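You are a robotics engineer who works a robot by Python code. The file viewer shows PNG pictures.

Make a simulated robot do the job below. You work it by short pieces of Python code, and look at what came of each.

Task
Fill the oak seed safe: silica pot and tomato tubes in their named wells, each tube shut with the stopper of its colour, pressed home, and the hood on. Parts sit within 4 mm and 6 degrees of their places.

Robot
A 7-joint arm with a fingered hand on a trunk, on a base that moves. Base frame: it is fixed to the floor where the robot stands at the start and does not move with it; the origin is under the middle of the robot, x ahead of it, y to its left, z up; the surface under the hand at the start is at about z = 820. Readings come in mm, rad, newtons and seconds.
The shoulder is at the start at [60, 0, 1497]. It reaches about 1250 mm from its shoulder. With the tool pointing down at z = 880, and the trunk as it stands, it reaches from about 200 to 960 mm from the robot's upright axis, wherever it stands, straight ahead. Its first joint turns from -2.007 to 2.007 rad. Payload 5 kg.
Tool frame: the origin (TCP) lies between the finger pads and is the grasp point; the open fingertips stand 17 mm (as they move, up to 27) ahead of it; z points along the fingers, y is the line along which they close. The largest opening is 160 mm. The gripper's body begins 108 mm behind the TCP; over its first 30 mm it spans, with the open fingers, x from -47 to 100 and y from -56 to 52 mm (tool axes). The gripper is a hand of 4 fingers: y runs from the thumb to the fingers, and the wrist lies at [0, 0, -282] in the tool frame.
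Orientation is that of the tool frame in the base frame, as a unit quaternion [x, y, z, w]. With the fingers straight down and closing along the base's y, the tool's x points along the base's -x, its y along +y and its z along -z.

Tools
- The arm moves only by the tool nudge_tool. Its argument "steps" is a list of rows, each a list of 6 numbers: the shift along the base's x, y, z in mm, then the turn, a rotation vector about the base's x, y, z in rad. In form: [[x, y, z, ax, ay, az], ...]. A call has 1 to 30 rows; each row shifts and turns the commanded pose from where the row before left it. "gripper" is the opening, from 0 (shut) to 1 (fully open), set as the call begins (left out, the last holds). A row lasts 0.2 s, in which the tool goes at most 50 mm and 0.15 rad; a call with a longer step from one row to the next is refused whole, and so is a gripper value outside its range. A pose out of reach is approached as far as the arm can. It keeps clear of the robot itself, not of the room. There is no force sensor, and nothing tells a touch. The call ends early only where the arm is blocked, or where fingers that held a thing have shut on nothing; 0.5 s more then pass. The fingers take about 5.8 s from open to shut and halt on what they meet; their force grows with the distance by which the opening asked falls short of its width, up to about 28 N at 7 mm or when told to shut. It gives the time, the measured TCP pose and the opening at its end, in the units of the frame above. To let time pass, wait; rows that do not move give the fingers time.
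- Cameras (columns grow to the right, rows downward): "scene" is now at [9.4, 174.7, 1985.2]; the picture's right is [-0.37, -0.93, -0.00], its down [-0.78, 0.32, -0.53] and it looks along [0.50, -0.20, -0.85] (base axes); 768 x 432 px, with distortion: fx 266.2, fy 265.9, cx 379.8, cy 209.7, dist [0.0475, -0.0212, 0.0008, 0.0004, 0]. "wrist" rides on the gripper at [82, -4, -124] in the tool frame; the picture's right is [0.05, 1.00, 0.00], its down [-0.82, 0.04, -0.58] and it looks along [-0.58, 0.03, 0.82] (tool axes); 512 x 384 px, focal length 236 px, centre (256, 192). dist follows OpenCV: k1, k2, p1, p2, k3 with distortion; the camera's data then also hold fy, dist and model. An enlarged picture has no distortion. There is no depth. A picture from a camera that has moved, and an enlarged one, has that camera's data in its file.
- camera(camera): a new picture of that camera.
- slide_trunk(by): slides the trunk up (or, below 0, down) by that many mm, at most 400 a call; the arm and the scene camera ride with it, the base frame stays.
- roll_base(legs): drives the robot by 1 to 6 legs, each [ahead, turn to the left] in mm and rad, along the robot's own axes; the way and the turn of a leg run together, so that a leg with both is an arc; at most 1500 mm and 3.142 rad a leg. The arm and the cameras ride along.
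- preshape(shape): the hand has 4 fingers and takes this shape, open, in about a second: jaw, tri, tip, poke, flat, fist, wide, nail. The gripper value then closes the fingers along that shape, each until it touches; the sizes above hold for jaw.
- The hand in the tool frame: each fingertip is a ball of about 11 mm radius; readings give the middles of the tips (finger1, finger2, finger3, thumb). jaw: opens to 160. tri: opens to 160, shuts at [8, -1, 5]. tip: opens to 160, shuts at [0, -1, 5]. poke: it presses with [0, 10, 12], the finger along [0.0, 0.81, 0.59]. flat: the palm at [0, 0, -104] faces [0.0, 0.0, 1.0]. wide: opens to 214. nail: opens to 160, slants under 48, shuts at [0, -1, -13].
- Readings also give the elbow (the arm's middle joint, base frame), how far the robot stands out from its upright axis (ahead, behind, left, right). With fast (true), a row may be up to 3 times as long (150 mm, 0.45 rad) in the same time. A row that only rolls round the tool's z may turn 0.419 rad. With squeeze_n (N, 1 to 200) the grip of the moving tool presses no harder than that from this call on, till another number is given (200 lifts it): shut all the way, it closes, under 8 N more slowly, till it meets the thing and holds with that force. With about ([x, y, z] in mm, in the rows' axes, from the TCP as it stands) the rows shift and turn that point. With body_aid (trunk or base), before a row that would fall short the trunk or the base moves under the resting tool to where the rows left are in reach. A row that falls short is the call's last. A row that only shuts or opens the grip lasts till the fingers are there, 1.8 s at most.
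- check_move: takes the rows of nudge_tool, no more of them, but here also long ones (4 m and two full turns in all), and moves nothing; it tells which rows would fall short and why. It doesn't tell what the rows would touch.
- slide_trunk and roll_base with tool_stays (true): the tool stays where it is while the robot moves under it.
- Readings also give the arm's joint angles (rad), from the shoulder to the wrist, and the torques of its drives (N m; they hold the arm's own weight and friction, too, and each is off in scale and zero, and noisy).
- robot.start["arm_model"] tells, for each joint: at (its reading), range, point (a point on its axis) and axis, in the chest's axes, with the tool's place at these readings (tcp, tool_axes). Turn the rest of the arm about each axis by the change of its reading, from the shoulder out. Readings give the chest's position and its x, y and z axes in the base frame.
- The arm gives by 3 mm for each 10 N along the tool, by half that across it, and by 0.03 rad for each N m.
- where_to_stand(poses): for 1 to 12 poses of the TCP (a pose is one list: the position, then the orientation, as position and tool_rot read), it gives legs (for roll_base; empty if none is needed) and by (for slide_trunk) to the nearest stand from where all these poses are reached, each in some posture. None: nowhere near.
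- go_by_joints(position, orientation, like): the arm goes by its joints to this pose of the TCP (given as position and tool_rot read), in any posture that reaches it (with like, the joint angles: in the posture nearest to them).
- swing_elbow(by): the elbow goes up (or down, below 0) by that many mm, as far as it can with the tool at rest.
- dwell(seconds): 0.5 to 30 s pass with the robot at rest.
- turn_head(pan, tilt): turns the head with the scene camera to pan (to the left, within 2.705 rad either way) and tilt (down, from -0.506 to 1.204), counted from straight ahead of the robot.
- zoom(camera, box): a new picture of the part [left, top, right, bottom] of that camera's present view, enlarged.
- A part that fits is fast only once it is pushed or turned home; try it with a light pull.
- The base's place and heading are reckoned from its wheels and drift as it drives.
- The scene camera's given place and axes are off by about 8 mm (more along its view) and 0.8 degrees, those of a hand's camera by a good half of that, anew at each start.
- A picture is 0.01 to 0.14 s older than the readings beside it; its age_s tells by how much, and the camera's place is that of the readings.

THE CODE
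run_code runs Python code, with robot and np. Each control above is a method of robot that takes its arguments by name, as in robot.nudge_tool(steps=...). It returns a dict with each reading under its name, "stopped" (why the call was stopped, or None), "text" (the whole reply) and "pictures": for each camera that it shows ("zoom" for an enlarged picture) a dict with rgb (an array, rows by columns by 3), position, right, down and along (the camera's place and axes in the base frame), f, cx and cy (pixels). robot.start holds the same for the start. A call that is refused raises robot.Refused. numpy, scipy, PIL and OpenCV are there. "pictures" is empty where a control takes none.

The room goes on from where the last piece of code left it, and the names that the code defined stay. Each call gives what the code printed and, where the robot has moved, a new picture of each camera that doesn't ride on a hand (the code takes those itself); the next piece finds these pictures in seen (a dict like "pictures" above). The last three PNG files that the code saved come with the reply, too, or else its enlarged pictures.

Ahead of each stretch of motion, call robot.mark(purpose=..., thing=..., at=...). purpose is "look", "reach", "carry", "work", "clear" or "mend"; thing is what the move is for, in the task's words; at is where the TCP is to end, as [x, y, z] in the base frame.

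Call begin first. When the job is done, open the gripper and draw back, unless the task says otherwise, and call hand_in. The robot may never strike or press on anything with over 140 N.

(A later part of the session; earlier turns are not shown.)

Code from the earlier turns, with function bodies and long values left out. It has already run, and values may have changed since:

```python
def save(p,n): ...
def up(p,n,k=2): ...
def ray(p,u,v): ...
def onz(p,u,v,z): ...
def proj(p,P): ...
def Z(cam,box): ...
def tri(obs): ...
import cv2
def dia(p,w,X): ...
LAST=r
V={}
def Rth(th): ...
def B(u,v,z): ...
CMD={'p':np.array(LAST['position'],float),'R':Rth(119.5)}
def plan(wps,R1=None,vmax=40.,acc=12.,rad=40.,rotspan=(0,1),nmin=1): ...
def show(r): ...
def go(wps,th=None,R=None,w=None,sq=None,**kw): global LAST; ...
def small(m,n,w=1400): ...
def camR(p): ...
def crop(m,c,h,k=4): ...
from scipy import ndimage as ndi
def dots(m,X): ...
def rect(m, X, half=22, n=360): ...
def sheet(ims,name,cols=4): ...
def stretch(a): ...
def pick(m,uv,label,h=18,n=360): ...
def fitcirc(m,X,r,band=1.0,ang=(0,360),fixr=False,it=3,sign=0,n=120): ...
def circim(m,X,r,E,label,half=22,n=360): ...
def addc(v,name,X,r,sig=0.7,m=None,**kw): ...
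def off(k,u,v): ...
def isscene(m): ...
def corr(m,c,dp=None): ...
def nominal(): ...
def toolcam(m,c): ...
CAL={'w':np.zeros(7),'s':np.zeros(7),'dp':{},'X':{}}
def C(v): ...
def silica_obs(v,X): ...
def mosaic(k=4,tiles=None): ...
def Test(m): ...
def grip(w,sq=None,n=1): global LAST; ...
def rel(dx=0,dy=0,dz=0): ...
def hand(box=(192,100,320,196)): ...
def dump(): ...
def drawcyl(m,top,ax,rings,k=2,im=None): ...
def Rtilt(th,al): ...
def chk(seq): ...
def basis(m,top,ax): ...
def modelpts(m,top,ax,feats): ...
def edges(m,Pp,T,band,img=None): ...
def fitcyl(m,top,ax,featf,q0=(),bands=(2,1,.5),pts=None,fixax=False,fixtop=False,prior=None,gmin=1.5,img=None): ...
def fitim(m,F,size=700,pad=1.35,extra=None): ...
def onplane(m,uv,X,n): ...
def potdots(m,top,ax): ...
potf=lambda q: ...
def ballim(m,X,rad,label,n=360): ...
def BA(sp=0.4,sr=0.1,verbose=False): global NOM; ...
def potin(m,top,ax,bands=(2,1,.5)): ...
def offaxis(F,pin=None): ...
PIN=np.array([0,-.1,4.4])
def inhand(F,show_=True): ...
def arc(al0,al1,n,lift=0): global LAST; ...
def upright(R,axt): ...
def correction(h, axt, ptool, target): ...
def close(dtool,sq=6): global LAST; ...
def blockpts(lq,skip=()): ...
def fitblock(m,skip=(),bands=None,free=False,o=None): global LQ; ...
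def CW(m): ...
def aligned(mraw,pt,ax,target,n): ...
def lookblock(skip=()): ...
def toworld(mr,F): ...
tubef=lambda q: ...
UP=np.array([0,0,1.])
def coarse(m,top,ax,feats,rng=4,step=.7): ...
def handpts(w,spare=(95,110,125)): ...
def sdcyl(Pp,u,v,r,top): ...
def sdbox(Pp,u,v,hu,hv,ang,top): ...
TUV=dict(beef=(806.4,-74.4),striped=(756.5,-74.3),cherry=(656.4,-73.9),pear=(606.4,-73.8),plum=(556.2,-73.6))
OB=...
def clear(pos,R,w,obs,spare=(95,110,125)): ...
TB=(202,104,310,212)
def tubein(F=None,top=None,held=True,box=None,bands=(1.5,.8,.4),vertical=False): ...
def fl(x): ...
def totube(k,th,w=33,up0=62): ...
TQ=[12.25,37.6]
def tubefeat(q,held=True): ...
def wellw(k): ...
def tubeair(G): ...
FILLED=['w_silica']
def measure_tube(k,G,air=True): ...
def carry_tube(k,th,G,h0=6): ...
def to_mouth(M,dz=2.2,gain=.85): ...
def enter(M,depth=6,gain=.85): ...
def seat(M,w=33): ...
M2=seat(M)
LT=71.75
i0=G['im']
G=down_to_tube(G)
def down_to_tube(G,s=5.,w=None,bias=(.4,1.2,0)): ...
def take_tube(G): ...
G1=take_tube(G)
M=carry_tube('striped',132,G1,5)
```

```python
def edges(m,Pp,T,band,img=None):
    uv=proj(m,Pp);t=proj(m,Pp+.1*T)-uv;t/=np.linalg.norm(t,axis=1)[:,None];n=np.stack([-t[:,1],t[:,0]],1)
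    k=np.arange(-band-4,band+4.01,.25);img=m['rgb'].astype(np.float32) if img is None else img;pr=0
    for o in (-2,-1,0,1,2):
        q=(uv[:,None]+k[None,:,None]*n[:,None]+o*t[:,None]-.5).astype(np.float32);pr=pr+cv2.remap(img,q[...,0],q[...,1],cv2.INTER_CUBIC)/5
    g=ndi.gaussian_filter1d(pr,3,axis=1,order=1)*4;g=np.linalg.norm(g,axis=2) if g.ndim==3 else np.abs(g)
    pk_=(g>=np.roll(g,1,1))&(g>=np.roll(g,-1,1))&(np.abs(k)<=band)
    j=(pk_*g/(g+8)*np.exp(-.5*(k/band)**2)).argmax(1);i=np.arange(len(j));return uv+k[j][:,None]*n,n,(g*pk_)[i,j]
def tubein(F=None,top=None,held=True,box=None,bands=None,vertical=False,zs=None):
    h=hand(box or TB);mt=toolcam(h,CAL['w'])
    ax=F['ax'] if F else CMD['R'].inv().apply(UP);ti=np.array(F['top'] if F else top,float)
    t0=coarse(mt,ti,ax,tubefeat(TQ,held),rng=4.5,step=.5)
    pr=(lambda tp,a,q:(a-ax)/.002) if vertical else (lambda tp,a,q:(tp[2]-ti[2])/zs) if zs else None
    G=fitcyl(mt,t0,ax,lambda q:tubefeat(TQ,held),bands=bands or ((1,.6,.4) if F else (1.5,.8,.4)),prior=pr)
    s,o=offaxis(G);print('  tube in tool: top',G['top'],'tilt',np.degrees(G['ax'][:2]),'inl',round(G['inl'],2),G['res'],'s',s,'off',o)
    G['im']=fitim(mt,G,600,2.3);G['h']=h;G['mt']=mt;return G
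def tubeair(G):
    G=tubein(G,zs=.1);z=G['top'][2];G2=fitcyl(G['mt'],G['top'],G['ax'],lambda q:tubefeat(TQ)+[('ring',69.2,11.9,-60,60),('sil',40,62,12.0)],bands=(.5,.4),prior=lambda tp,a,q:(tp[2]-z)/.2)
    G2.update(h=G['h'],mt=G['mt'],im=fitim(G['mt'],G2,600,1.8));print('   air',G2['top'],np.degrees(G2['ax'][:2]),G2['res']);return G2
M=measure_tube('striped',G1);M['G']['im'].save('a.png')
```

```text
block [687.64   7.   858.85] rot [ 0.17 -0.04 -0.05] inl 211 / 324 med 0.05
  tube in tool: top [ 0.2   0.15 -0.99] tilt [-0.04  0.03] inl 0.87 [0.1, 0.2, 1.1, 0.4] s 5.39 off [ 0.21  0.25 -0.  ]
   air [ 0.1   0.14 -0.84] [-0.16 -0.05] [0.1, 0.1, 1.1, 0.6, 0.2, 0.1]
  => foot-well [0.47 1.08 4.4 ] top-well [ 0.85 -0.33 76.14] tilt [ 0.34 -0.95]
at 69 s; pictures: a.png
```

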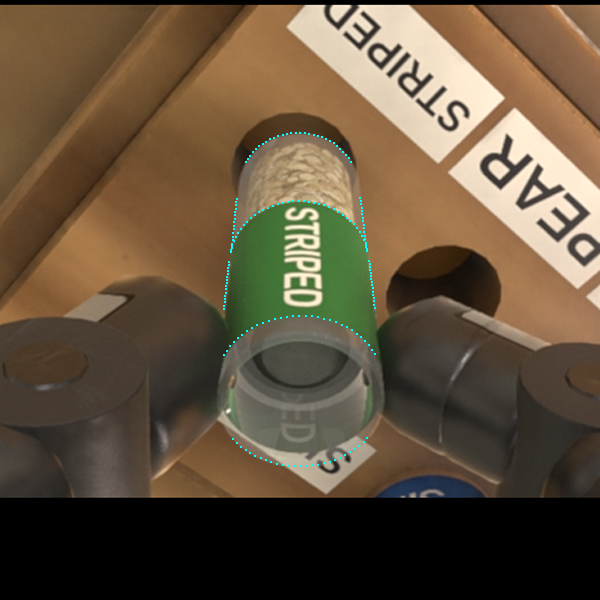

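```python
def measure_tube(k,G,air=True,zs=None):
    mr,m,Bk=lookblock(tuple(FILLED)+('w_'+k,));G=tubeair(G) if air else tubein(G,zs=zs);Gw=toworld(mr,G);b=Gw['top']-LT*Gw['ax'];e=b-Bk['W']['w_'+k]
    print('  => foot-well',e,'top-well',Gw['top']-Bk['W']['w_'+k],'tilt',np.degrees(Gw['ax']-Bk['n'])[:2]);return dict(mr=mr,Bk=Bk,G=G,Gw=Gw,b=b,e=e,k=k)
def enter(M,depth=8,gain=.65):
    tg=M['Bk']['W']['w_'+M['k']]+np.r_[(1-gain)*M['e'][:2],min(2.,M['e'][2]-.5)]
    q,S=aligned(M['mr'],M['b'],M['Gw']['ax'],tg,M['Bk']['n'])
    go([q,q-[0,0,depth+2]],R=S,acc=2,vmax=3.5,rad=.5,rotspan=(0,.25));return measure_tube(M['k'],M['G'],air=False,zs=.3)
def seat(M,w=33):
    k=M['k'];d=-.7*(M['Gw']['top']-M['Bk']['W']['w_'+k])[:2];z=M['e'][2]
    go([rel(*d,-5),rel(*d,-z-32.2)],acc=3,vmax=7,rad=3)
    M1=measure_tube(k,M['G'],air=False,zs=.5)
    assert M1['e'][2]<-29,'not seated'
    robot.mark(purpose='clear',thing=k+' tomato tube',at=fl(rel(0,0,60)))
    grip(w,n=1);FILLED.append('w_'+k);M2=measure_tube(k,M1['G'],air=False,zs=1.5);return M2
M=enter(M);M['G']['im'].save('a.png')
assert M['e'][2]<-6 and np.hypot(*M['e'][:2])<1.8
M2=seat(M,32);M2['G']['im'].save('b.png')
```

```text
t 70.7 pos [648.0, -71.9, 921.2] err [-1.65 -0.25 -0.87] roterr(deg) [-0.23, -0.2, -0.1] w 20.3 stop None
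  tips [[30.2, 99.0, 3.6], [0.1, 19.7, 5.6], [-29.7, 106.1, 0.9], [0.2, -22.4, 3.9]] tq [0.92, -37.85, 12.77, 1.33, 0.16, -0.09, 0.28]
  block [689.26   6.31 857.86] rot [0.12 0.01 0.05] inl 180 / 324 med 0.04
  tube in tool: top [ 0.03  0.19 -0.69] tilt [-0.13 -0.02] inl 0.83 [0.1, 0.3, 1.0, 1.0] s 5.09 off [ 0.04  0.29 -0.  ]
  => foot-well [-0.29  0.69 -7.79] top-well [-0.37  0.83 63.96] tilt [-0.08  0.23]
t 72.2 pos [647.8, -72.0, 897.9] err [-2.11  0.23  0.24] roterr(deg) [-0.23, -0.2, -0.1] w 19.5 stop None
  tips [[30.4, 95.6, 3.6], [0.1, 19.7, 5.6], [-29.9, 101.4, 2.2], [0.2, -22.4, 3.9]] tq [1.39, -35.93, 13.57, 2.19, 0.15, -0.12, 0.24]
  block [687.12   5.95 859.29] rot [ 0.19  0.01 -0.06] inl 153 / 324 med 0.1
  tube in tool: top [ 0.32  0.58 -1.45] tilt [0.25 0.86] inl 0.92 [0.1, 0.3, 1.1, 0.3] s 5.86 off [0.29 0.59 0.01]
  => foot-well [ -0.38  -0.98 -31.85] top-well [-1.15  0.03 39.89] tilt [-0.62  1.  ]
t 73.7 pos [649.6, -72.3, 895.6] err [-0.31 -0.07 -2.06] roterr(deg) [-0.23, -0.2, -0.1] w 31.0 stop None
  tips [[29.7, 122.2, -11.3], [0.1, 25.3, 6.6], [-29.8, 121.3, -11.3], [0.5, -29.3, 3.5]] tq [0.67, -36.9, 13.38, 1.4, 0.05, -0.19, 0.25]
  block [689.03   6.08 859.1 ] rot [ 0.1  -0.02  0.01] inl 155 / 324 med 0.09
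  tube in tool: top [ 0.33 -0.21 -2.22] tilt [ 0.07 -0.26] inl 0.81 [0.1, 0.2, 1.3, 0.3] s 6.62 off [ 0.32 -0.08  0.  ]
  => foot-well [ -0.67  -0.59 -32.01] top-well [-0.99 -0.87 39.74] tilt [-0.24 -0.12]
at 74 s; pictures: scene, a.png, b.png
```

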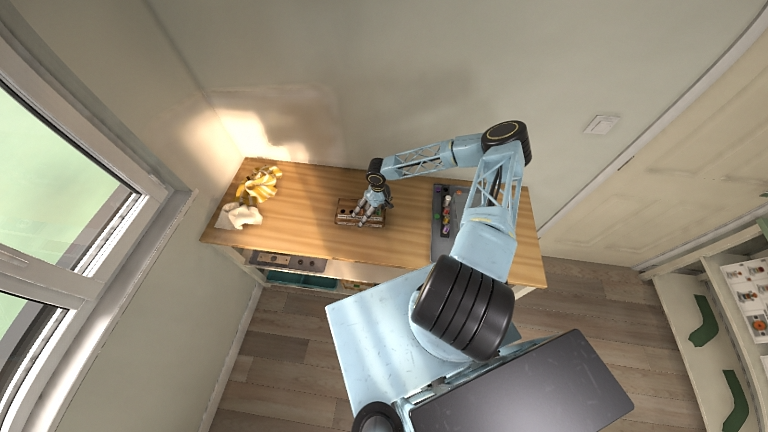

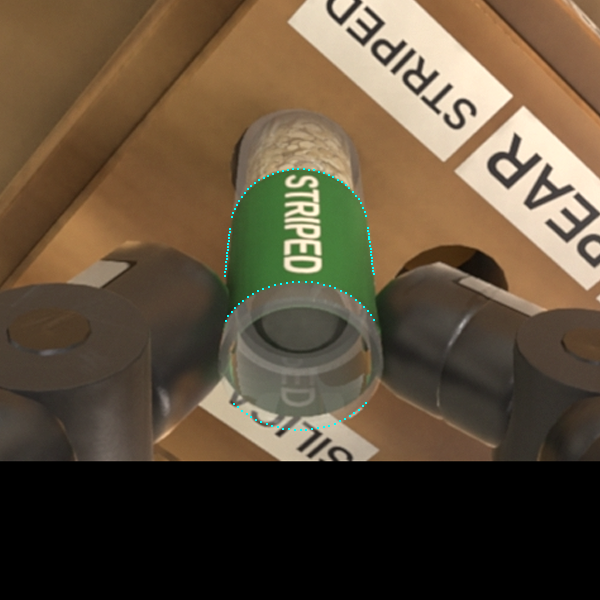

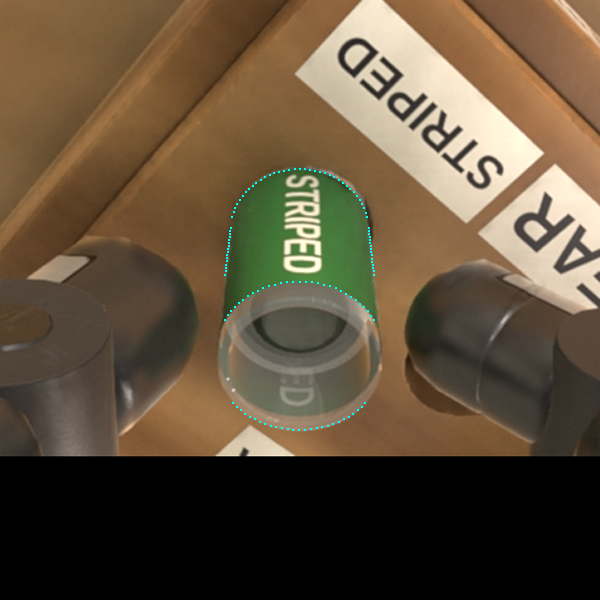

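```python
G=totube('plum',140,w=None,up0=68)
print(toworld(G['h'],G)['top'],B(*TUV['plum'],894.1));i0=G['im']
V['t1']=mosaic();small(V['t1'],'b.png',1536)
assert G['inl']>.7 and np.hypot(*G['top'][:2])<5 and abs(G['top'][2]-26.5)<3
G=down_to_tube(G)
sheet([i0,G['im']],'a.png',2)
```

```text
t 76.8 pos [446.6, -337.8, 920.0] err [-1.25  0.14 -1.4 ] roterr(deg) [-0.07, -0.25, -0.22] w 31.0 stop None
  tips [[29.6, 125.5, -14.5], [0.1, 25.3, 6.6], [-30.2, 122.5, -11.7], [0.5, -29.3, 3.5]] tq [0.86, -37.29, 11.84, 1.78, 0.04, 0.13, 0.14]
  tube in tool: top [ 0.08  1.13 25.3 ] tilt [-0.02 -0.26] inl 0.96 [0.2, 0.2, 0.3, 0.2] s -20.91 off [ 0.07  1.14 -0.01]
[ 446.58 -339.62  895.96] [ 447.85 -337.94  894.1 ]
t 78.0 pos [448.6, -336.3, 895.2] err [ 0.46  1.5  -0.3 ] roterr(deg) [-0.07, -0.25, -0.22] w 31.0 stop None
  tips [[29.6, 125.5, -14.5], [0.1, 25.3, 6.6], [-30.2, 122.5, -11.7], [0.5, -29.3, 3.5]] tq [1.01, -35.69, 11.18, 2.17, -0.04, -0.02, 0.22]
  tube in tool: top [ 1.23 -0.19  0.71] tilt [-0.01 -0.3 ] inl 0.93 [0.2, 0.3, 0.6, 0.1] s 3.69 off [ 1.23 -0.07  0.  ]
at 78 s; pictures: scene, b.png, a.png
```

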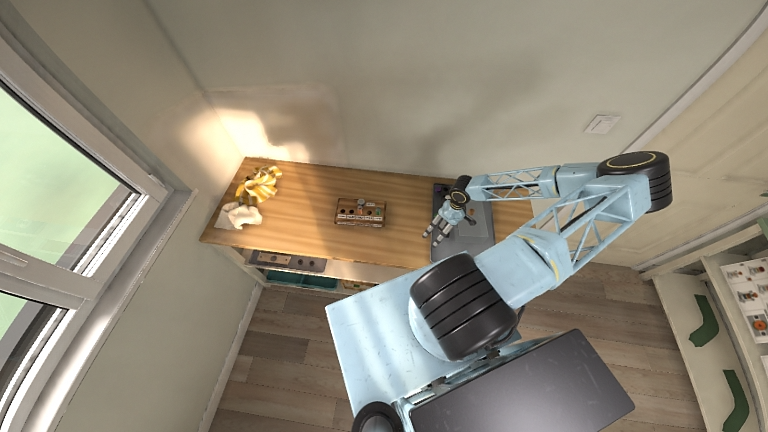

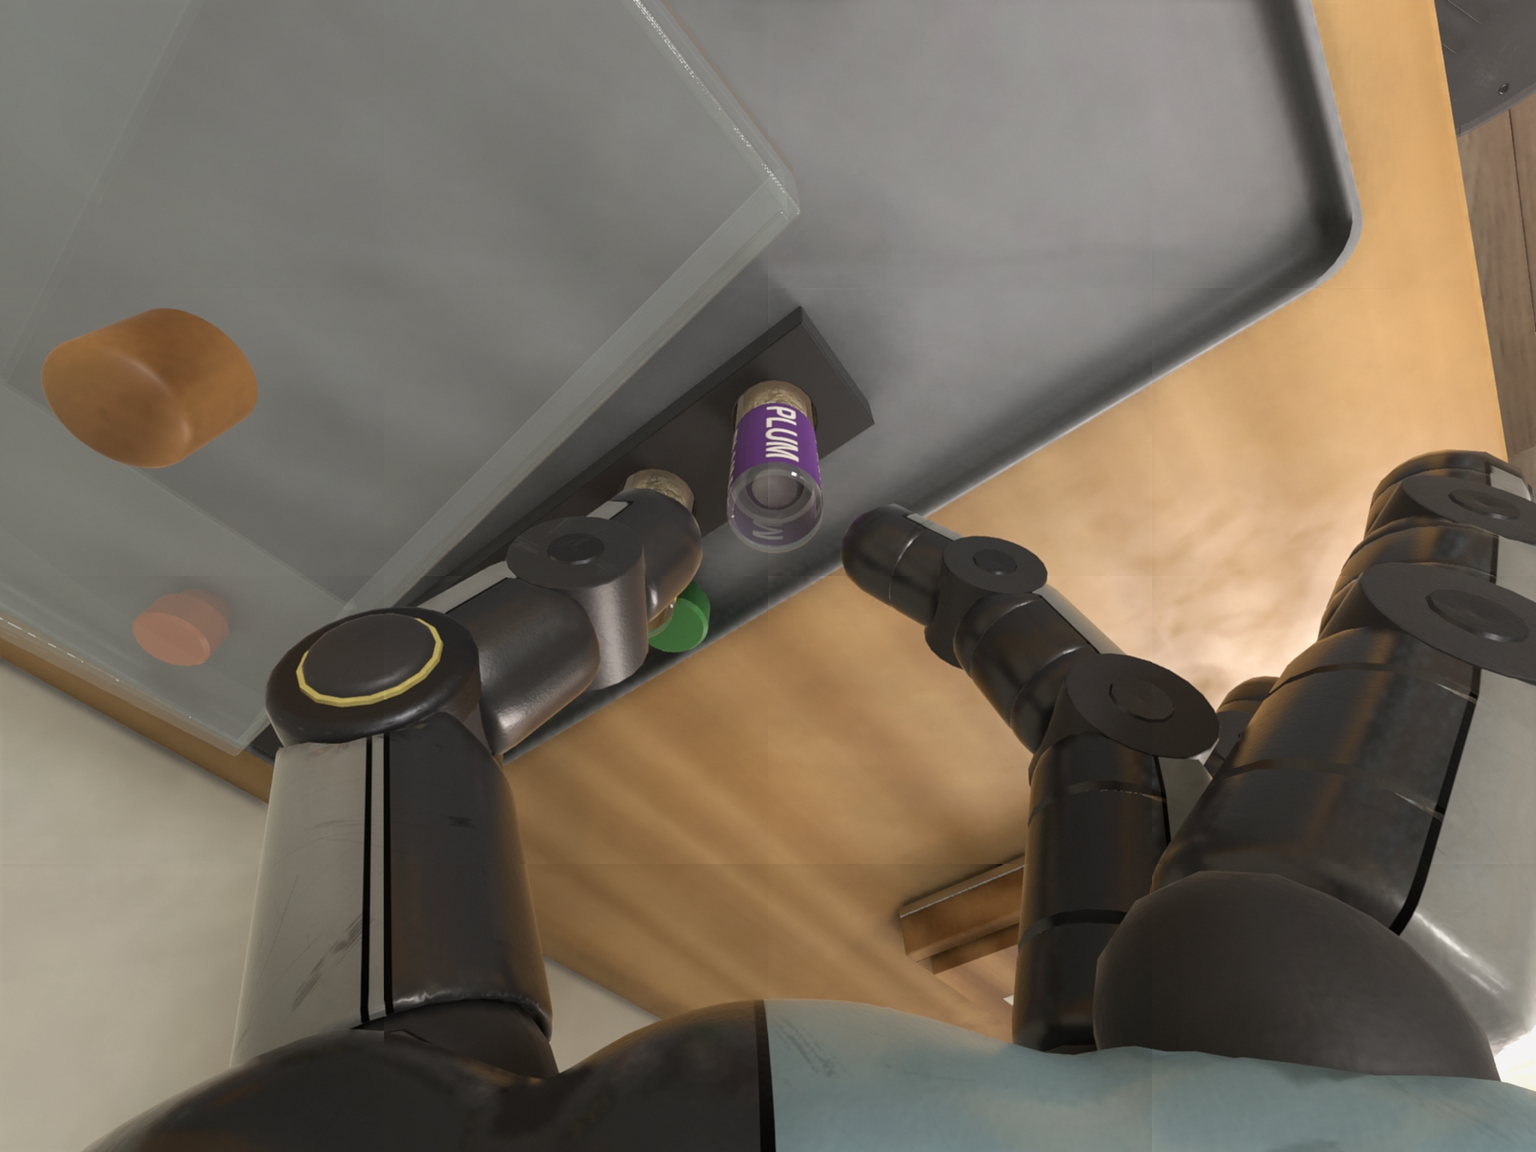

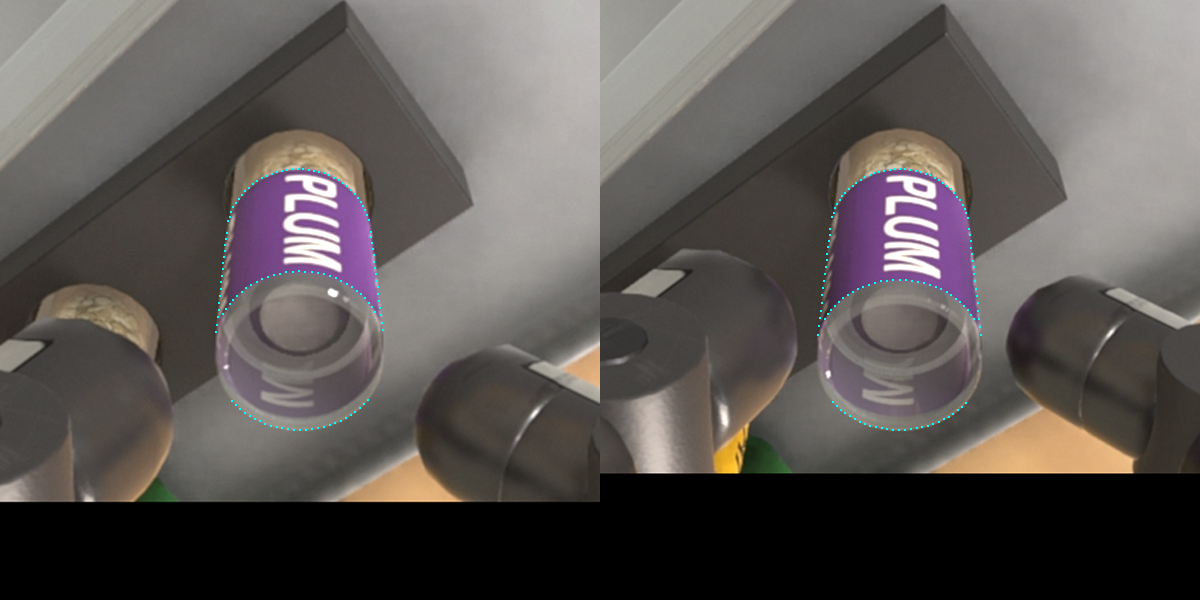

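```python
def take_tube(G):
    o=offaxis(G)[1];assert G['inl']>.7 and abs(o[0])<3
    close([o[0]*.85,o[1]*.85,0]);G1=tubein(G,zs=.8)
    assert 18<LAST['gripper_width']<25 and abs(offaxis(G1)[1][0])<1.2
    a=G1['ax']+[0,np.radians(.4),0];G1['ax']=a/np.linalg.norm(a);return G1
def place_tube(k,th,G1,w=32):
    M=carry_tube(k,th,G1,5);ims=[G1['im'],M['G']['im']];sheet(ims,'a.png',2);globals()['M']=M
    assert np.hypot(*M['e'][:2])<2.8 and M['e'][2]>2 and M['G']['inl']>.7
    M=enter(M);ims.append(M['G']['im']);sheet(ims,'a.png',2);globals()['M']=M
    assert M['e'][2]<-6 and np.hypot(*M['e'][:2])<2
    M2=seat(M,w);ims.append(M2['G']['im']);sheet(ims,'a.png',2);return M2
G1=take_tube(G);M2=place_tube('plum',140,G1)
```

```text
t 79.1 pos [446.6, -338.3, 894.2] err [-0.58 -0.08 -1.3 ] roterr(deg) [-0.18, -0.27, -0.22] w 18.9 stop None
  tips [[30.2, 119.5, -10.6], [0.0, 19.0, 5.4], [-30.2, 122.5, -11.7], [0.0, -22.8, 3.7]] tq [0.6, -35.59, 11.19, 1.31, -0.03, -0.04, 0.26]
  tube in tool: top [-0.21 -0.76 -0.66] tilt [-0.15 -1.57] inl 0.94 [0.1, 0.4, 0.3, 0.1] s 5.08 off [-0.2  -0.52  0.01]
t 83.6 pos [706.6, 46.9, 934.1] err [-0.78 -0.51 -0.74] roterr(deg) [-0.19, -0.37, -0.1] w 18.9 stop None
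  tips [[30.3, 95.9, 5.7], [0.0, 19.0, 5.4], [-30.6, 95.3, 4.3], [0.0, -22.8, 3.7]] tq [1.26, -37.87, 14.98, 0.44, -0.14, -0.15, 0.21]
  block [687.5    4.51 857.97] rot [0.07 0.03 0.01] inl 230 / 288 med 0.03
  tube in tool: top [-0.35 -0.64 -0.63] tilt [ 0.03 -0.56] inl 0.94 [0.1, 0.2, 0.8, 0.2] s 5.04 off [-0.36 -0.49  0.  ]
   air [-0.41 -0.65 -0.57] [-0.13 -0.63] [0.2, 0.1, 0.9, 0.2, 0.1, 0.1]
  => foot-well [0.52 0.04 4.18] top-well [-0.16  0.94 75.92] tilt [-0.58  0.78]
t 84.9 pos [707.3, 45.6, 922.3] err [-0.46 -0.81 -0.38] roterr(deg) [-0.02, -0.42, 0.01] w 18.9 stop None
  tips [[30.3, 95.9, 5.7], [0.0, 19.0, 5.4], [-30.6, 95.3, 4.3], [0.0, -22.8, 3.7]] tq [1.12, -39.98, 14.41, 0.46, -0.01, -0.16, 0.18]
  block [687.92   6.45 859.25] rot [ 0.19  0.09 -0.01] inl 214 / 288 med 0.01
  tube in tool: top [-0.49 -0.64 -0.57] tilt [-0.98 -0.79] inl 0.94 [0.1, 0.4, 0.8, 0.1] s 4.99 off [-0.41 -0.47  0.01]
  => foot-well [ 0.12 -1.19 -7.83] top-well [ 1.16 -1.14 63.91] tilt [0.73 0.23]
t 86.3 pos [705.7, 47.8, 899.1] err [-1.25  0.6   0.79] roterr(deg) [-0.04, -0.31, 0.01] w 18.9 stop None
  tips [[30.3, 95.9, 5.7], [0.0, 19.0, 5.4], [-30.6, 95.3, 4.3], [0.0, -22.8, 3.7]] tq [1.49, -39.01, 13.85, 0.74, 0.03, -0.09, 0.19]
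  block [688.74   6.25 859.06] rot [ 0.11  0.1  -0.01] inl 204 / 288 med 0.11
  tube in tool: top [-0.38 -0.59 -0.71] tilt [-0.   -0.69] inl 0.94 [0.1, 0.2, 0.6, 0.2] s 5.12 off [-0.38 -0.43  0.01]
  => foot-well [ -0.36   0.86 -32.14] top-well [-0.35  0.64 39.61] tilt [-0.09 -0.06]
t 87.8 pos [705.6, 47.7, 899.0] err [-1.35  0.5   0.69] roterr(deg) [-0.04, -0.31, 0.01] w 30.9 stop None
  tips [[29.6, 122.7, -13.3], [-0.1, 26.9, 7.2], [-29.8, 122.7, -13.3], [0.2, -28.6, 4.5]] tq [0.77, -38.53, 14.42, 0.77, 0.18, -0.05, 0.06]
  block [688.33   6.55 858.95] rot [ 0.12  0.13 -0.01] inl 208 / 288 med 0.16
  tube in tool: top [-0.28 -0.5  -0.73] tilt [ 0.16 -0.63] inl 0.96 [0.1, 0.2, 0.8, 0.1] s 5.14 off [-0.29 -0.34  0.  ]
  => foot-well [  0.05   0.48 -32.18] top-well [-0.16  0.23 39.57] tilt [-0.3  -0.08]
at 88 s; pictures: scene, a.png
```

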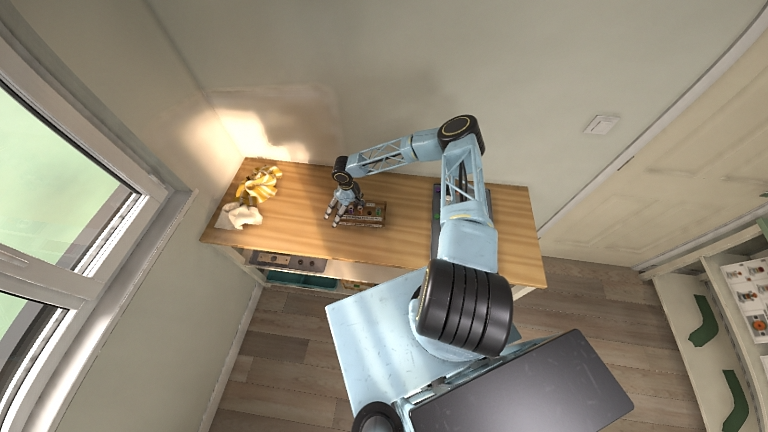

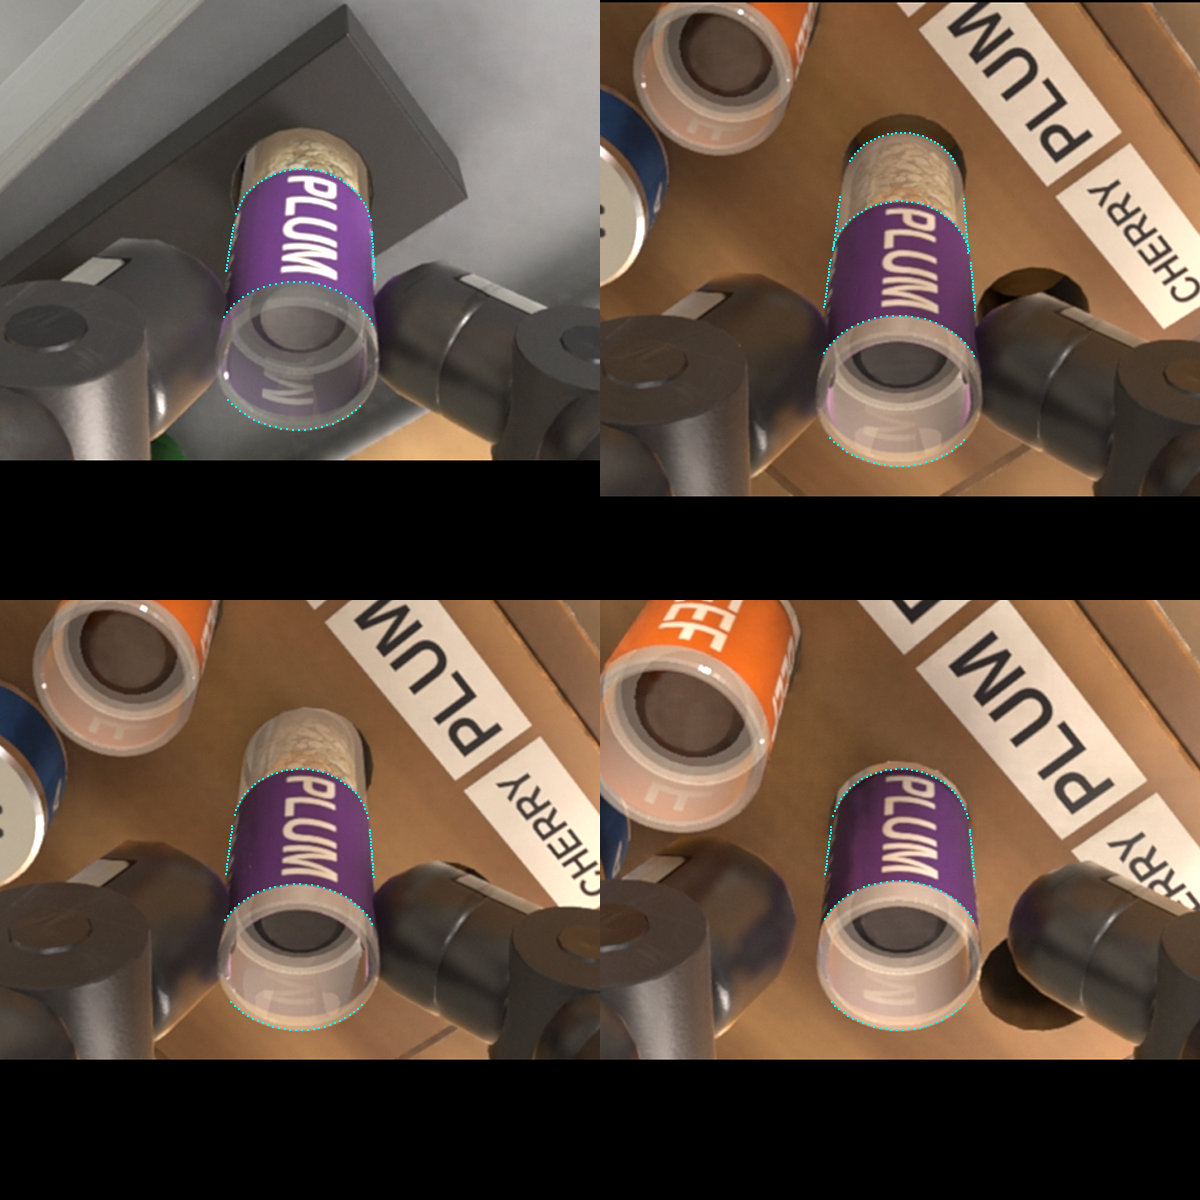

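```python
G=totube('pear',143,w=None,up0=68)
print(toworld(G['h'],G)['top'],B(*TUV['pear'],894.1));i0=G['im']
assert G['inl']>.7 and np.hypot(*G['top'][:2])<5 and abs(G['top'][2]-26.5)<3
G=down_to_tube(G,s=4.8,bias=(-.3,1.1,0))
sheet([i0,G['im']],'a.png',2)
```

```text
t 91.5 pos [490.4, -364.8, 919.7] err [-1.04 -1.96 -1.7 ] roterr(deg) [-0.09, -0.14, -0.07] w 30.9 stop None
  tips [[29.6, 124.4, -14.2], [-0.1, 26.9, 7.2], [-30.0, 124.4, -15.2], [0.2, -28.6, 4.5]] tq [1.43, -37.84, 11.13, -0.38, -0.02, -0.13, 0.21]
  tube in tool: top [-0.15  1.34 24.87] tilt [-0.13 -0.28] inl 0.96 [0.3, 0.2, 0.2, 0.0] s -20.48 off [-0.19  1.34 -0.01]
[ 490.89 -363.22  894.12] [ 491.44 -362.84  894.1 ]
t 93.0 pos [490.6, -362.6, 896.0] err [-0.57 -0.01 -0.13] roterr(deg) [-0.29, -0.29, -0.07] w 30.9 stop None
  tips [[29.6, 124.4, -14.2], [-0.1, 26.9, 7.2], [-30.0, 124.4, -15.2], [0.2, -28.6, 4.5]] tq [2.27, -37.72, 11.66, 0.31, -0.03, -0.13, 0.22]
  tube in tool: top [ 0.38 -0.07  0.26] tilt [-0.08 -0.34] inl 0.98 [0.1, 0.4, 0.3, 0.1] s 4.14 off [ 0.38  0.06 -0.  ]
at 93 s; pictures: scene, a.png
```

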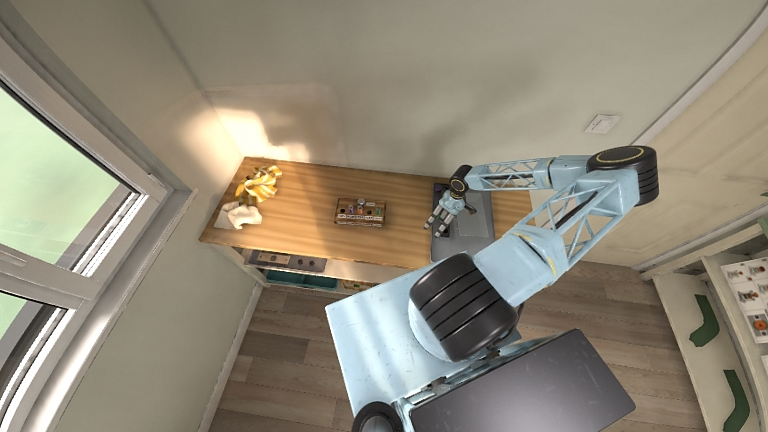

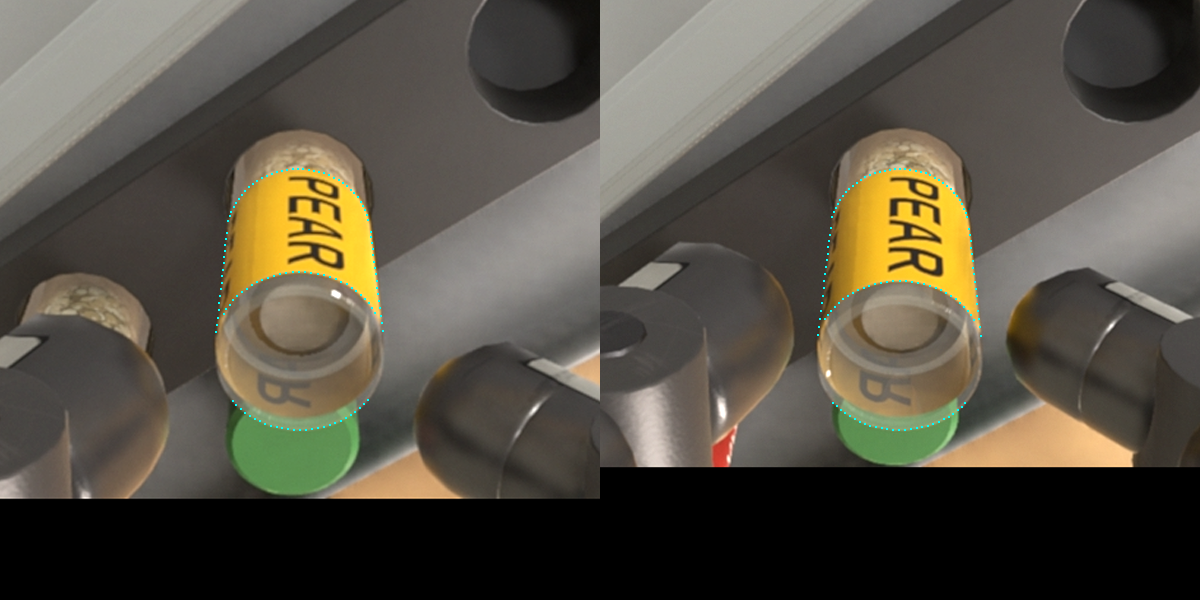

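```python
def place_tube(k,th,G1,w=32):
    M=carry_tube(k,th,G1,5);ims=[G1['im'],M['G']['im']];sheet(ims,'a.png',2);globals()['M']=M
    assert np.hypot(*M['e'][:2])<2.8 and M['e'][2]>2 and M['G']['inl']>.7
    tg=M['Bk']['W']['w_'+k]+np.r_[.35*M['e'][:2],min(2.,M['e'][2]-.5)]
    q,S=aligned(M['mr'],M['b'],M['Gw']['ax'],tg,M['Bk']['n'])
    go([q,q-[0,0,34.2]],R=S,acc=1.6,vmax=6,rad=.5,rotspan=(0,.1))
    M1=measure_tube(k,M['G'],air=False,zs=.5);ims.append(M1['G']['im']);sheet(ims,'a.png',2);globals()['M']=M1
    assert M1['e'][2]<-29 and M1['G']['inl']>.7,'not seated'
    robot.mark(purpose='clear',thing=k+' tomato tube',at=fl(rel(0,0,60)))
    grip(w,n=1);FILLED.append('w_'+k);M2=measure_tube(k,M1['G'],air=False,zs=1.5)
    ims.append(M2['G']['im']);sheet(ims,'a.png',2);return M2
G1=take_tube(G);M2=place_tube('pear',143,G1)
```

```text
t 94.7 pos [490.3, -362.7, 896.2] err [-0.55 -0.03  0.07] roterr(deg) [-0.29, -0.29, -0.07] w 18.8 stop None
  tips [[29.7, 106.5, -1.2], [-0.2, 18.7, 6.2], [-30.0, 104.5, -0.4], [0.3, -23.6, 4.1]] tq [1.38, -37.77, 11.8, 0.96, 0.08, -0.04, 0.2]
  tube in tool: top [ 0.35 -0.03 -0.19] tilt [0.09 0.7 ] inl 0.98 [0.1, 0.2, 0.4, 0.1] s 4.59 off [0.34 0.01 0.  ]
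t 98.6 pos [668.3, -30.2, 933.4] err [-1.05  1.84 -1.92] roterr(deg) [-0.12, -0.11, -0.07] w 18.8 stop None
  tips [[30.2, 100.2, 2.0], [-0.2, 18.7, 6.2], [-30.0, 94.3, 4.0], [0.3, -23.6, 4.1]] tq [2.31, -38.18, 13.98, -0.1, 0.02, -0.22, 0.26]
  block [687.2    6.93 856.93] rot [ 0.09  0.1  -0.01] inl 156 / 252 med 0.06
  tube in tool: top [ 0.38 -0.04 -0.18] tilt [0.26 0.77] inl 0.94 [0.1, 0.3, 0.2, 0.1] s 4.58 off [0.36 0.   0.  ]
   air [ 0.36 -0.03 -0.15] [0.22 0.82] [0.1, 0.2, 0.1, 0.1, 0.1, 0.1]
  => foot-well [-0.19  0.76  5.76] top-well [-0.38  0.82 77.51] tilt [-0.25  0.14]
t 100.9 pos [670.0, -33.2, 899.1] err [ 0.22 -0.5   1.73] roterr(deg) [-0.08, -0.09, -0.18] w 18.8 stop None
  tips [[30.2, 100.2, 2.0], [-0.2, 18.7, 6.2], [-30.0, 94.3, 4.0], [0.3, -23.6, 4.1]] tq [1.1, -37.37, 12.79, -0.29, -0.03, -0.18, 0.19]
  block [688.76   5.76 858.11] rot [0.06 0.23 0.02] inl 111 / 252 med 0.18
  tube in tool: top [ 0.37  0.05 -0.38] tilt [0.15 0.82] inl 0.98 [0.1, 0.2, 0.3, 0.1] s 4.79 off [0.35 0.08 0.  ]
  => foot-well [ -0.05   0.32 -32.  ] top-well [ 0.15  0.12 39.75] tilt [-0.07 -0.09]
t 102.4 pos [668.9, -34.2, 897.4] err [-0.88 -1.5   0.03] roterr(deg) [-0.08, -0.08, -0.29] w 32.1 stop None
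  tips [[29.6, 123.2, -12.9], [-0.2, 27.0, 6.5], [-30.2, 122.1, -12.8], [0.5, -28.4, 3.8]] tq [1.22, -38.16, 13.31, 0.6, 0.0, -0.11, 0.16]
  block [688.9    5.88 859.49] rot [-0.01  0.05  0.04] inl 114 / 252 med 0.04
  tube in tool: top [ 0.24  0.14 -2.03] tilt [0.35 0.9 ] inl 0.92 [0.2, 0.3, 0.7, 0.1] s 6.43 off [0.2  0.14 0.  ]
  => foot-well [  0.31  -0.14 -32.31] top-well [ 0.35 -0.41 39.44] tilt [-0.02 -0.23]
at 102 s; pictures: scene, a.png
```

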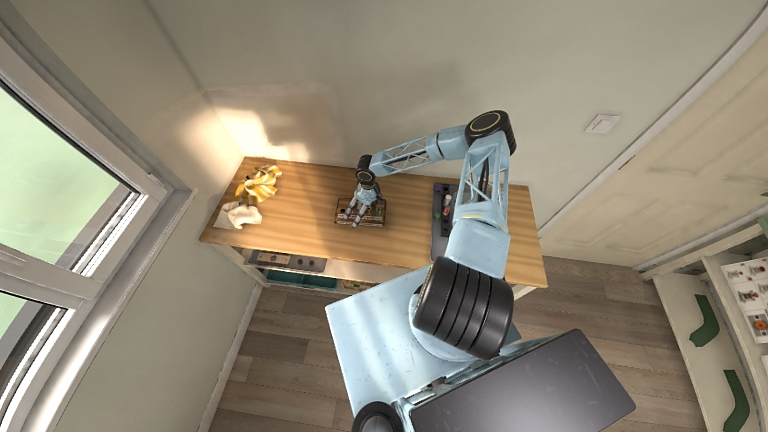

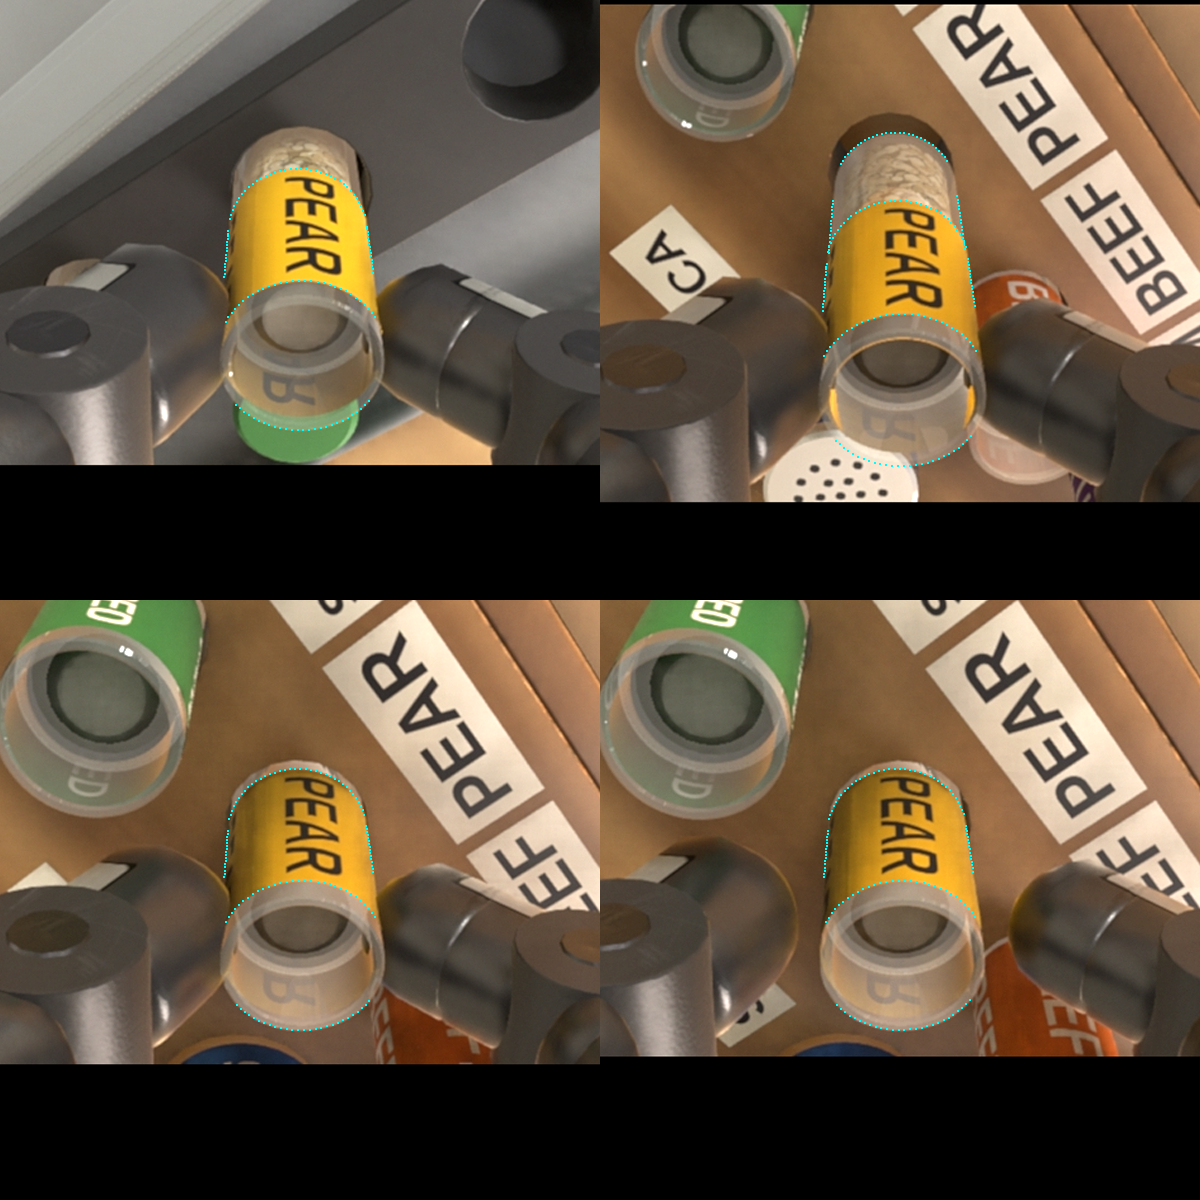

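```python
for k in('beef','striped','plum','pear','cherry'): OB.pop(k)
print([(th,*clear([*TUV['cherry'],894.4],Rth(th),32,OB)) for th in (138,140,141,142,143,144)])
G=totube('cherry',141,w=None,up0=70)
print(toworld(G['h'],G)['top'],B(*TUV['cherry'],894.1));i0=G['im']
assert G['inl']>.7 and np.hypot(*G['top'][:2])<5 and abs(G['top'][2]-26.5)<3
G=down_to_tube(G,s=4.5,bias=(-.3,1.0,0))
sheet([i0,G['im']],'a.png',2)
```

```text
[(138, 3.4, 'hood'), (140, 4.2, 'hood'), (141, 3.9, 'pepper'), (142, 3.3, 'pepper'), (143, 2.6, 'pepper'), (144, 2.0, 'pepper')]
t 105.7 pos [535.0, -389.1, 921.4] err [ 0.09 -1.55  0.  ] roterr(deg) [-0.25, 0.07, -0.07] w 32.1 stop None
  tips [[29.6, 122.3, -13.2], [-0.2, 27.0, 6.5], [-30.0, 123.7, -14.9], [0.5, -28.4, 3.8]] tq [1.25, -39.41, 12.11, -1.06, -0.03, -0.02, 0.28]
  tube in tool: top [ 0.14  1.92 26.69] tilt [ 0.17 -0.18] inl 0.96 [0.2, 0.3, 0.1, 0.2] s -22.29 off [ 0.2   1.95 -0.01]
[ 533.45 -388.05  894.71] [ 534.91 -387.55  894.1 ]
t 107.2 pos [533.6, -387.3, 894.6] err [-0.53 -0.54 -0.01] roterr(deg) [-0.27, 0.18, -0.07] w 32.1 stop None
  tips [[29.6, 122.3, -13.2], [-0.2, 27.0, 6.5], [-30.0, 123.7, -14.9], [0.5, -28.4, 3.8]] tq [0.93, -39.95, 12.33, -0.67, -0.02, 0.05, 0.3]
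  tube in tool: top [ 0.11 -0.18 -1.37] tilt [ 0.2  -0.22] inl 0.97 [0.1, 0.3, 0.3, 0.1] s 5.77 off [ 0.09 -0.06  0.  ]
at 107 s; pictures: scene, a.png
```

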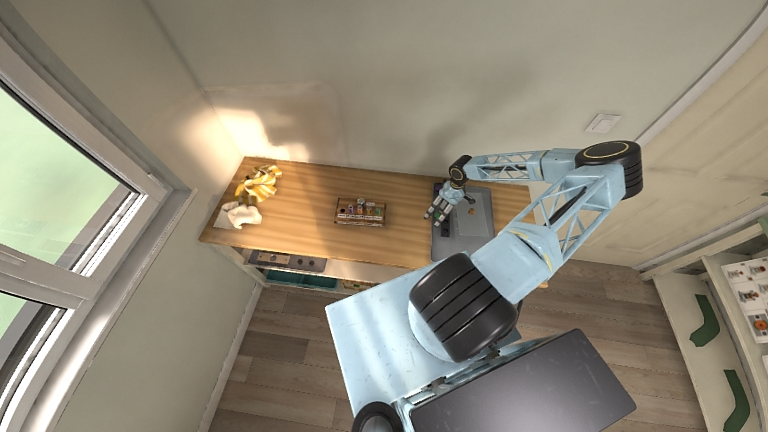

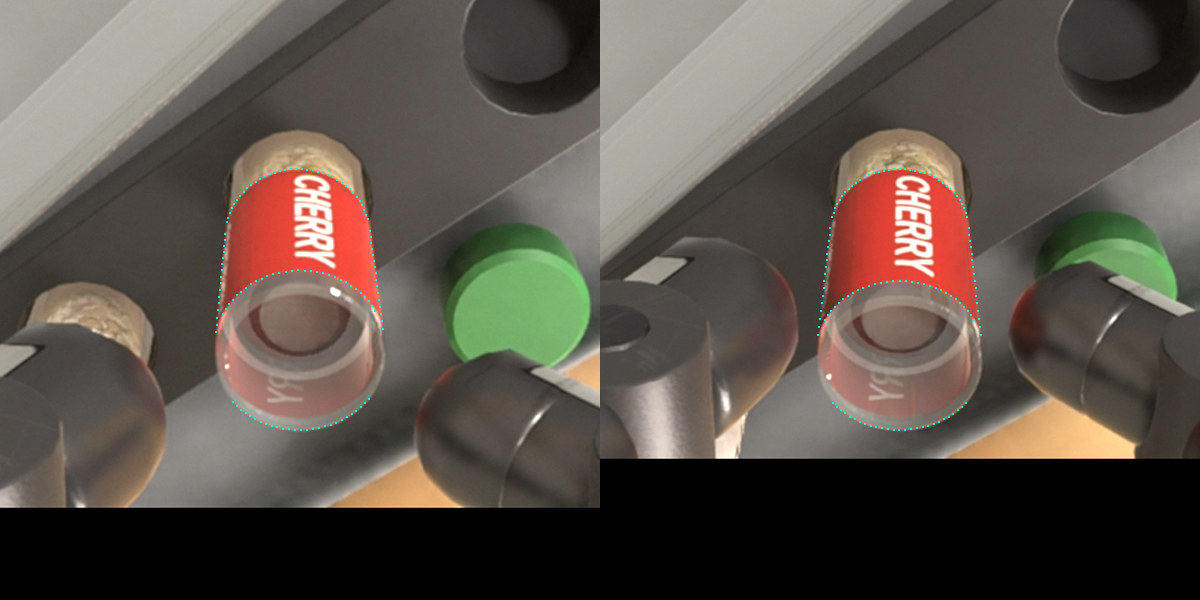

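```python
V['t2']=mosaic()
G1=take_tube(G);M2=place_tube('cherry',141,G1)
V['t3']=M2['mr'];small(V['t2'],'b.png',1536);small(V['t3'],'c.png',1536)
```

```text
t 108.9 pos [533.3, -387.4, 894.5] err [-0.78 -0.57 -0.11] roterr(deg) [-0.25, 0.07, -0.07] w 20.8 stop None
  tips [[29.7, 107.8, -1.1], [-1.1, 19.0, 5.9], [-29.4, 105.2, -1.1], [0.1, -23.0, 3.5]] tq [1.07, -40.26, 11.48, -0.16, 0.07, 0.03, 0.09]
  tube in tool: top [ 0.39 -0.43 -1.53] tilt [0.41 0.85] inl 0.99 [0.1, 0.1, 0.1, 0.1] s 5.93 off [ 0.34 -0.41 -0.  ]
t 113.6 pos [726.0, 85.8, 933.3] err [-1.41 -1.04 -0.69] roterr(deg) [-0.18, -0.33, -0.18] w 20.8 stop None
  tips [[29.6, 101.7, 1.7], [-1.1, 19.0, 5.9], [-30.0, 94.4, 4.7], [0.1, -23.0, 3.5]] tq [1.11, -41.37, 14.03, -1.06, 0.05, -0.07, 0.33]
  block [688.05   7.57 858.71] rot [ 0.28  0.01 -0.05] inl 139 / 216 med 0.02
  tube in tool: top [ 0.43 -0.4  -1.46] tilt [0.77 1.13] inl 1.0 [0.1, 0.3, 0.6, 0.1] s 5.85 off [ 0.35 -0.42 -0.  ]
   air [ 0.31 -0.41 -1.29] [0.58 1.08] [0.1, 0.1, 0.6, 0.1, 0.1, 0.1]
  => foot-well [0.79 0.06 3.02] top-well [ 0.39 -0.04 74.77] tilt [-0.33  0.2 ]
t 115.8 pos [726.1, 85.7, 898.2] err [-1.2  -0.86 -0.57] roterr(deg) [-0.01, -0.13, -0.18] w 20.8 stop None
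  tips [[29.6, 101.7, 1.7], [-1.1, 19.0, 5.9], [-30.0, 94.4, 4.7], [0.1, -23.0, 3.5]] tq [0.51, -41.19, 14.26, -1.08, 0.09, -0.17, 0.27]
  block [687.12   5.49 859.27] rot [ 0.21  0.01 -0.05] inl 136 / 216 med 0.05
  tube in tool: top [ 0.34 -0.4  -1.31] tilt [0.81 1.13] inl 0.95 [0.1, 0.2, 0.7, 0.1] s 5.71 off [ 0.26 -0.41 -0.  ]
  => foot-well [  0.06  -0.   -31.55] top-well [-0.12 -0.33 40.2 ] tilt [-0.15 -0.05]
t 117.3 pos [726.2, 85.7, 898.5] err [-1.1  -0.86 -0.27] roterr(deg) [-0.01, -0.13, -0.18] w 31.5 stop None
  tips [[30.5, 122.7, -12.8], [-0.4, 26.0, 7.5], [-29.1, 121.2, -11.9], [-0.2, -30.2, 4.5]] tq [1.14, -40.49, 13.25, -1.14, 0.05, -0.05, 0.24]
  block [687.57   5.66 859.34] rot [ 0.2   0.03 -0.05] inl 137 / 216 med 0.08
  tube in tool: top [ 0.15 -0.26 -0.52] tilt [0.87 1.12] inl 0.97 [0.1, 0.2, 0.9, 0.1] s 4.92 off [ 0.07 -0.26 -0.  ]
  => foot-well [ -0.03   0.13 -32.15] top-well [-0.3  -0.27 39.6 ] tilt [-0.24 -0.12]
at 117 s; pictures: scene, a.png, b.png, c.png
```

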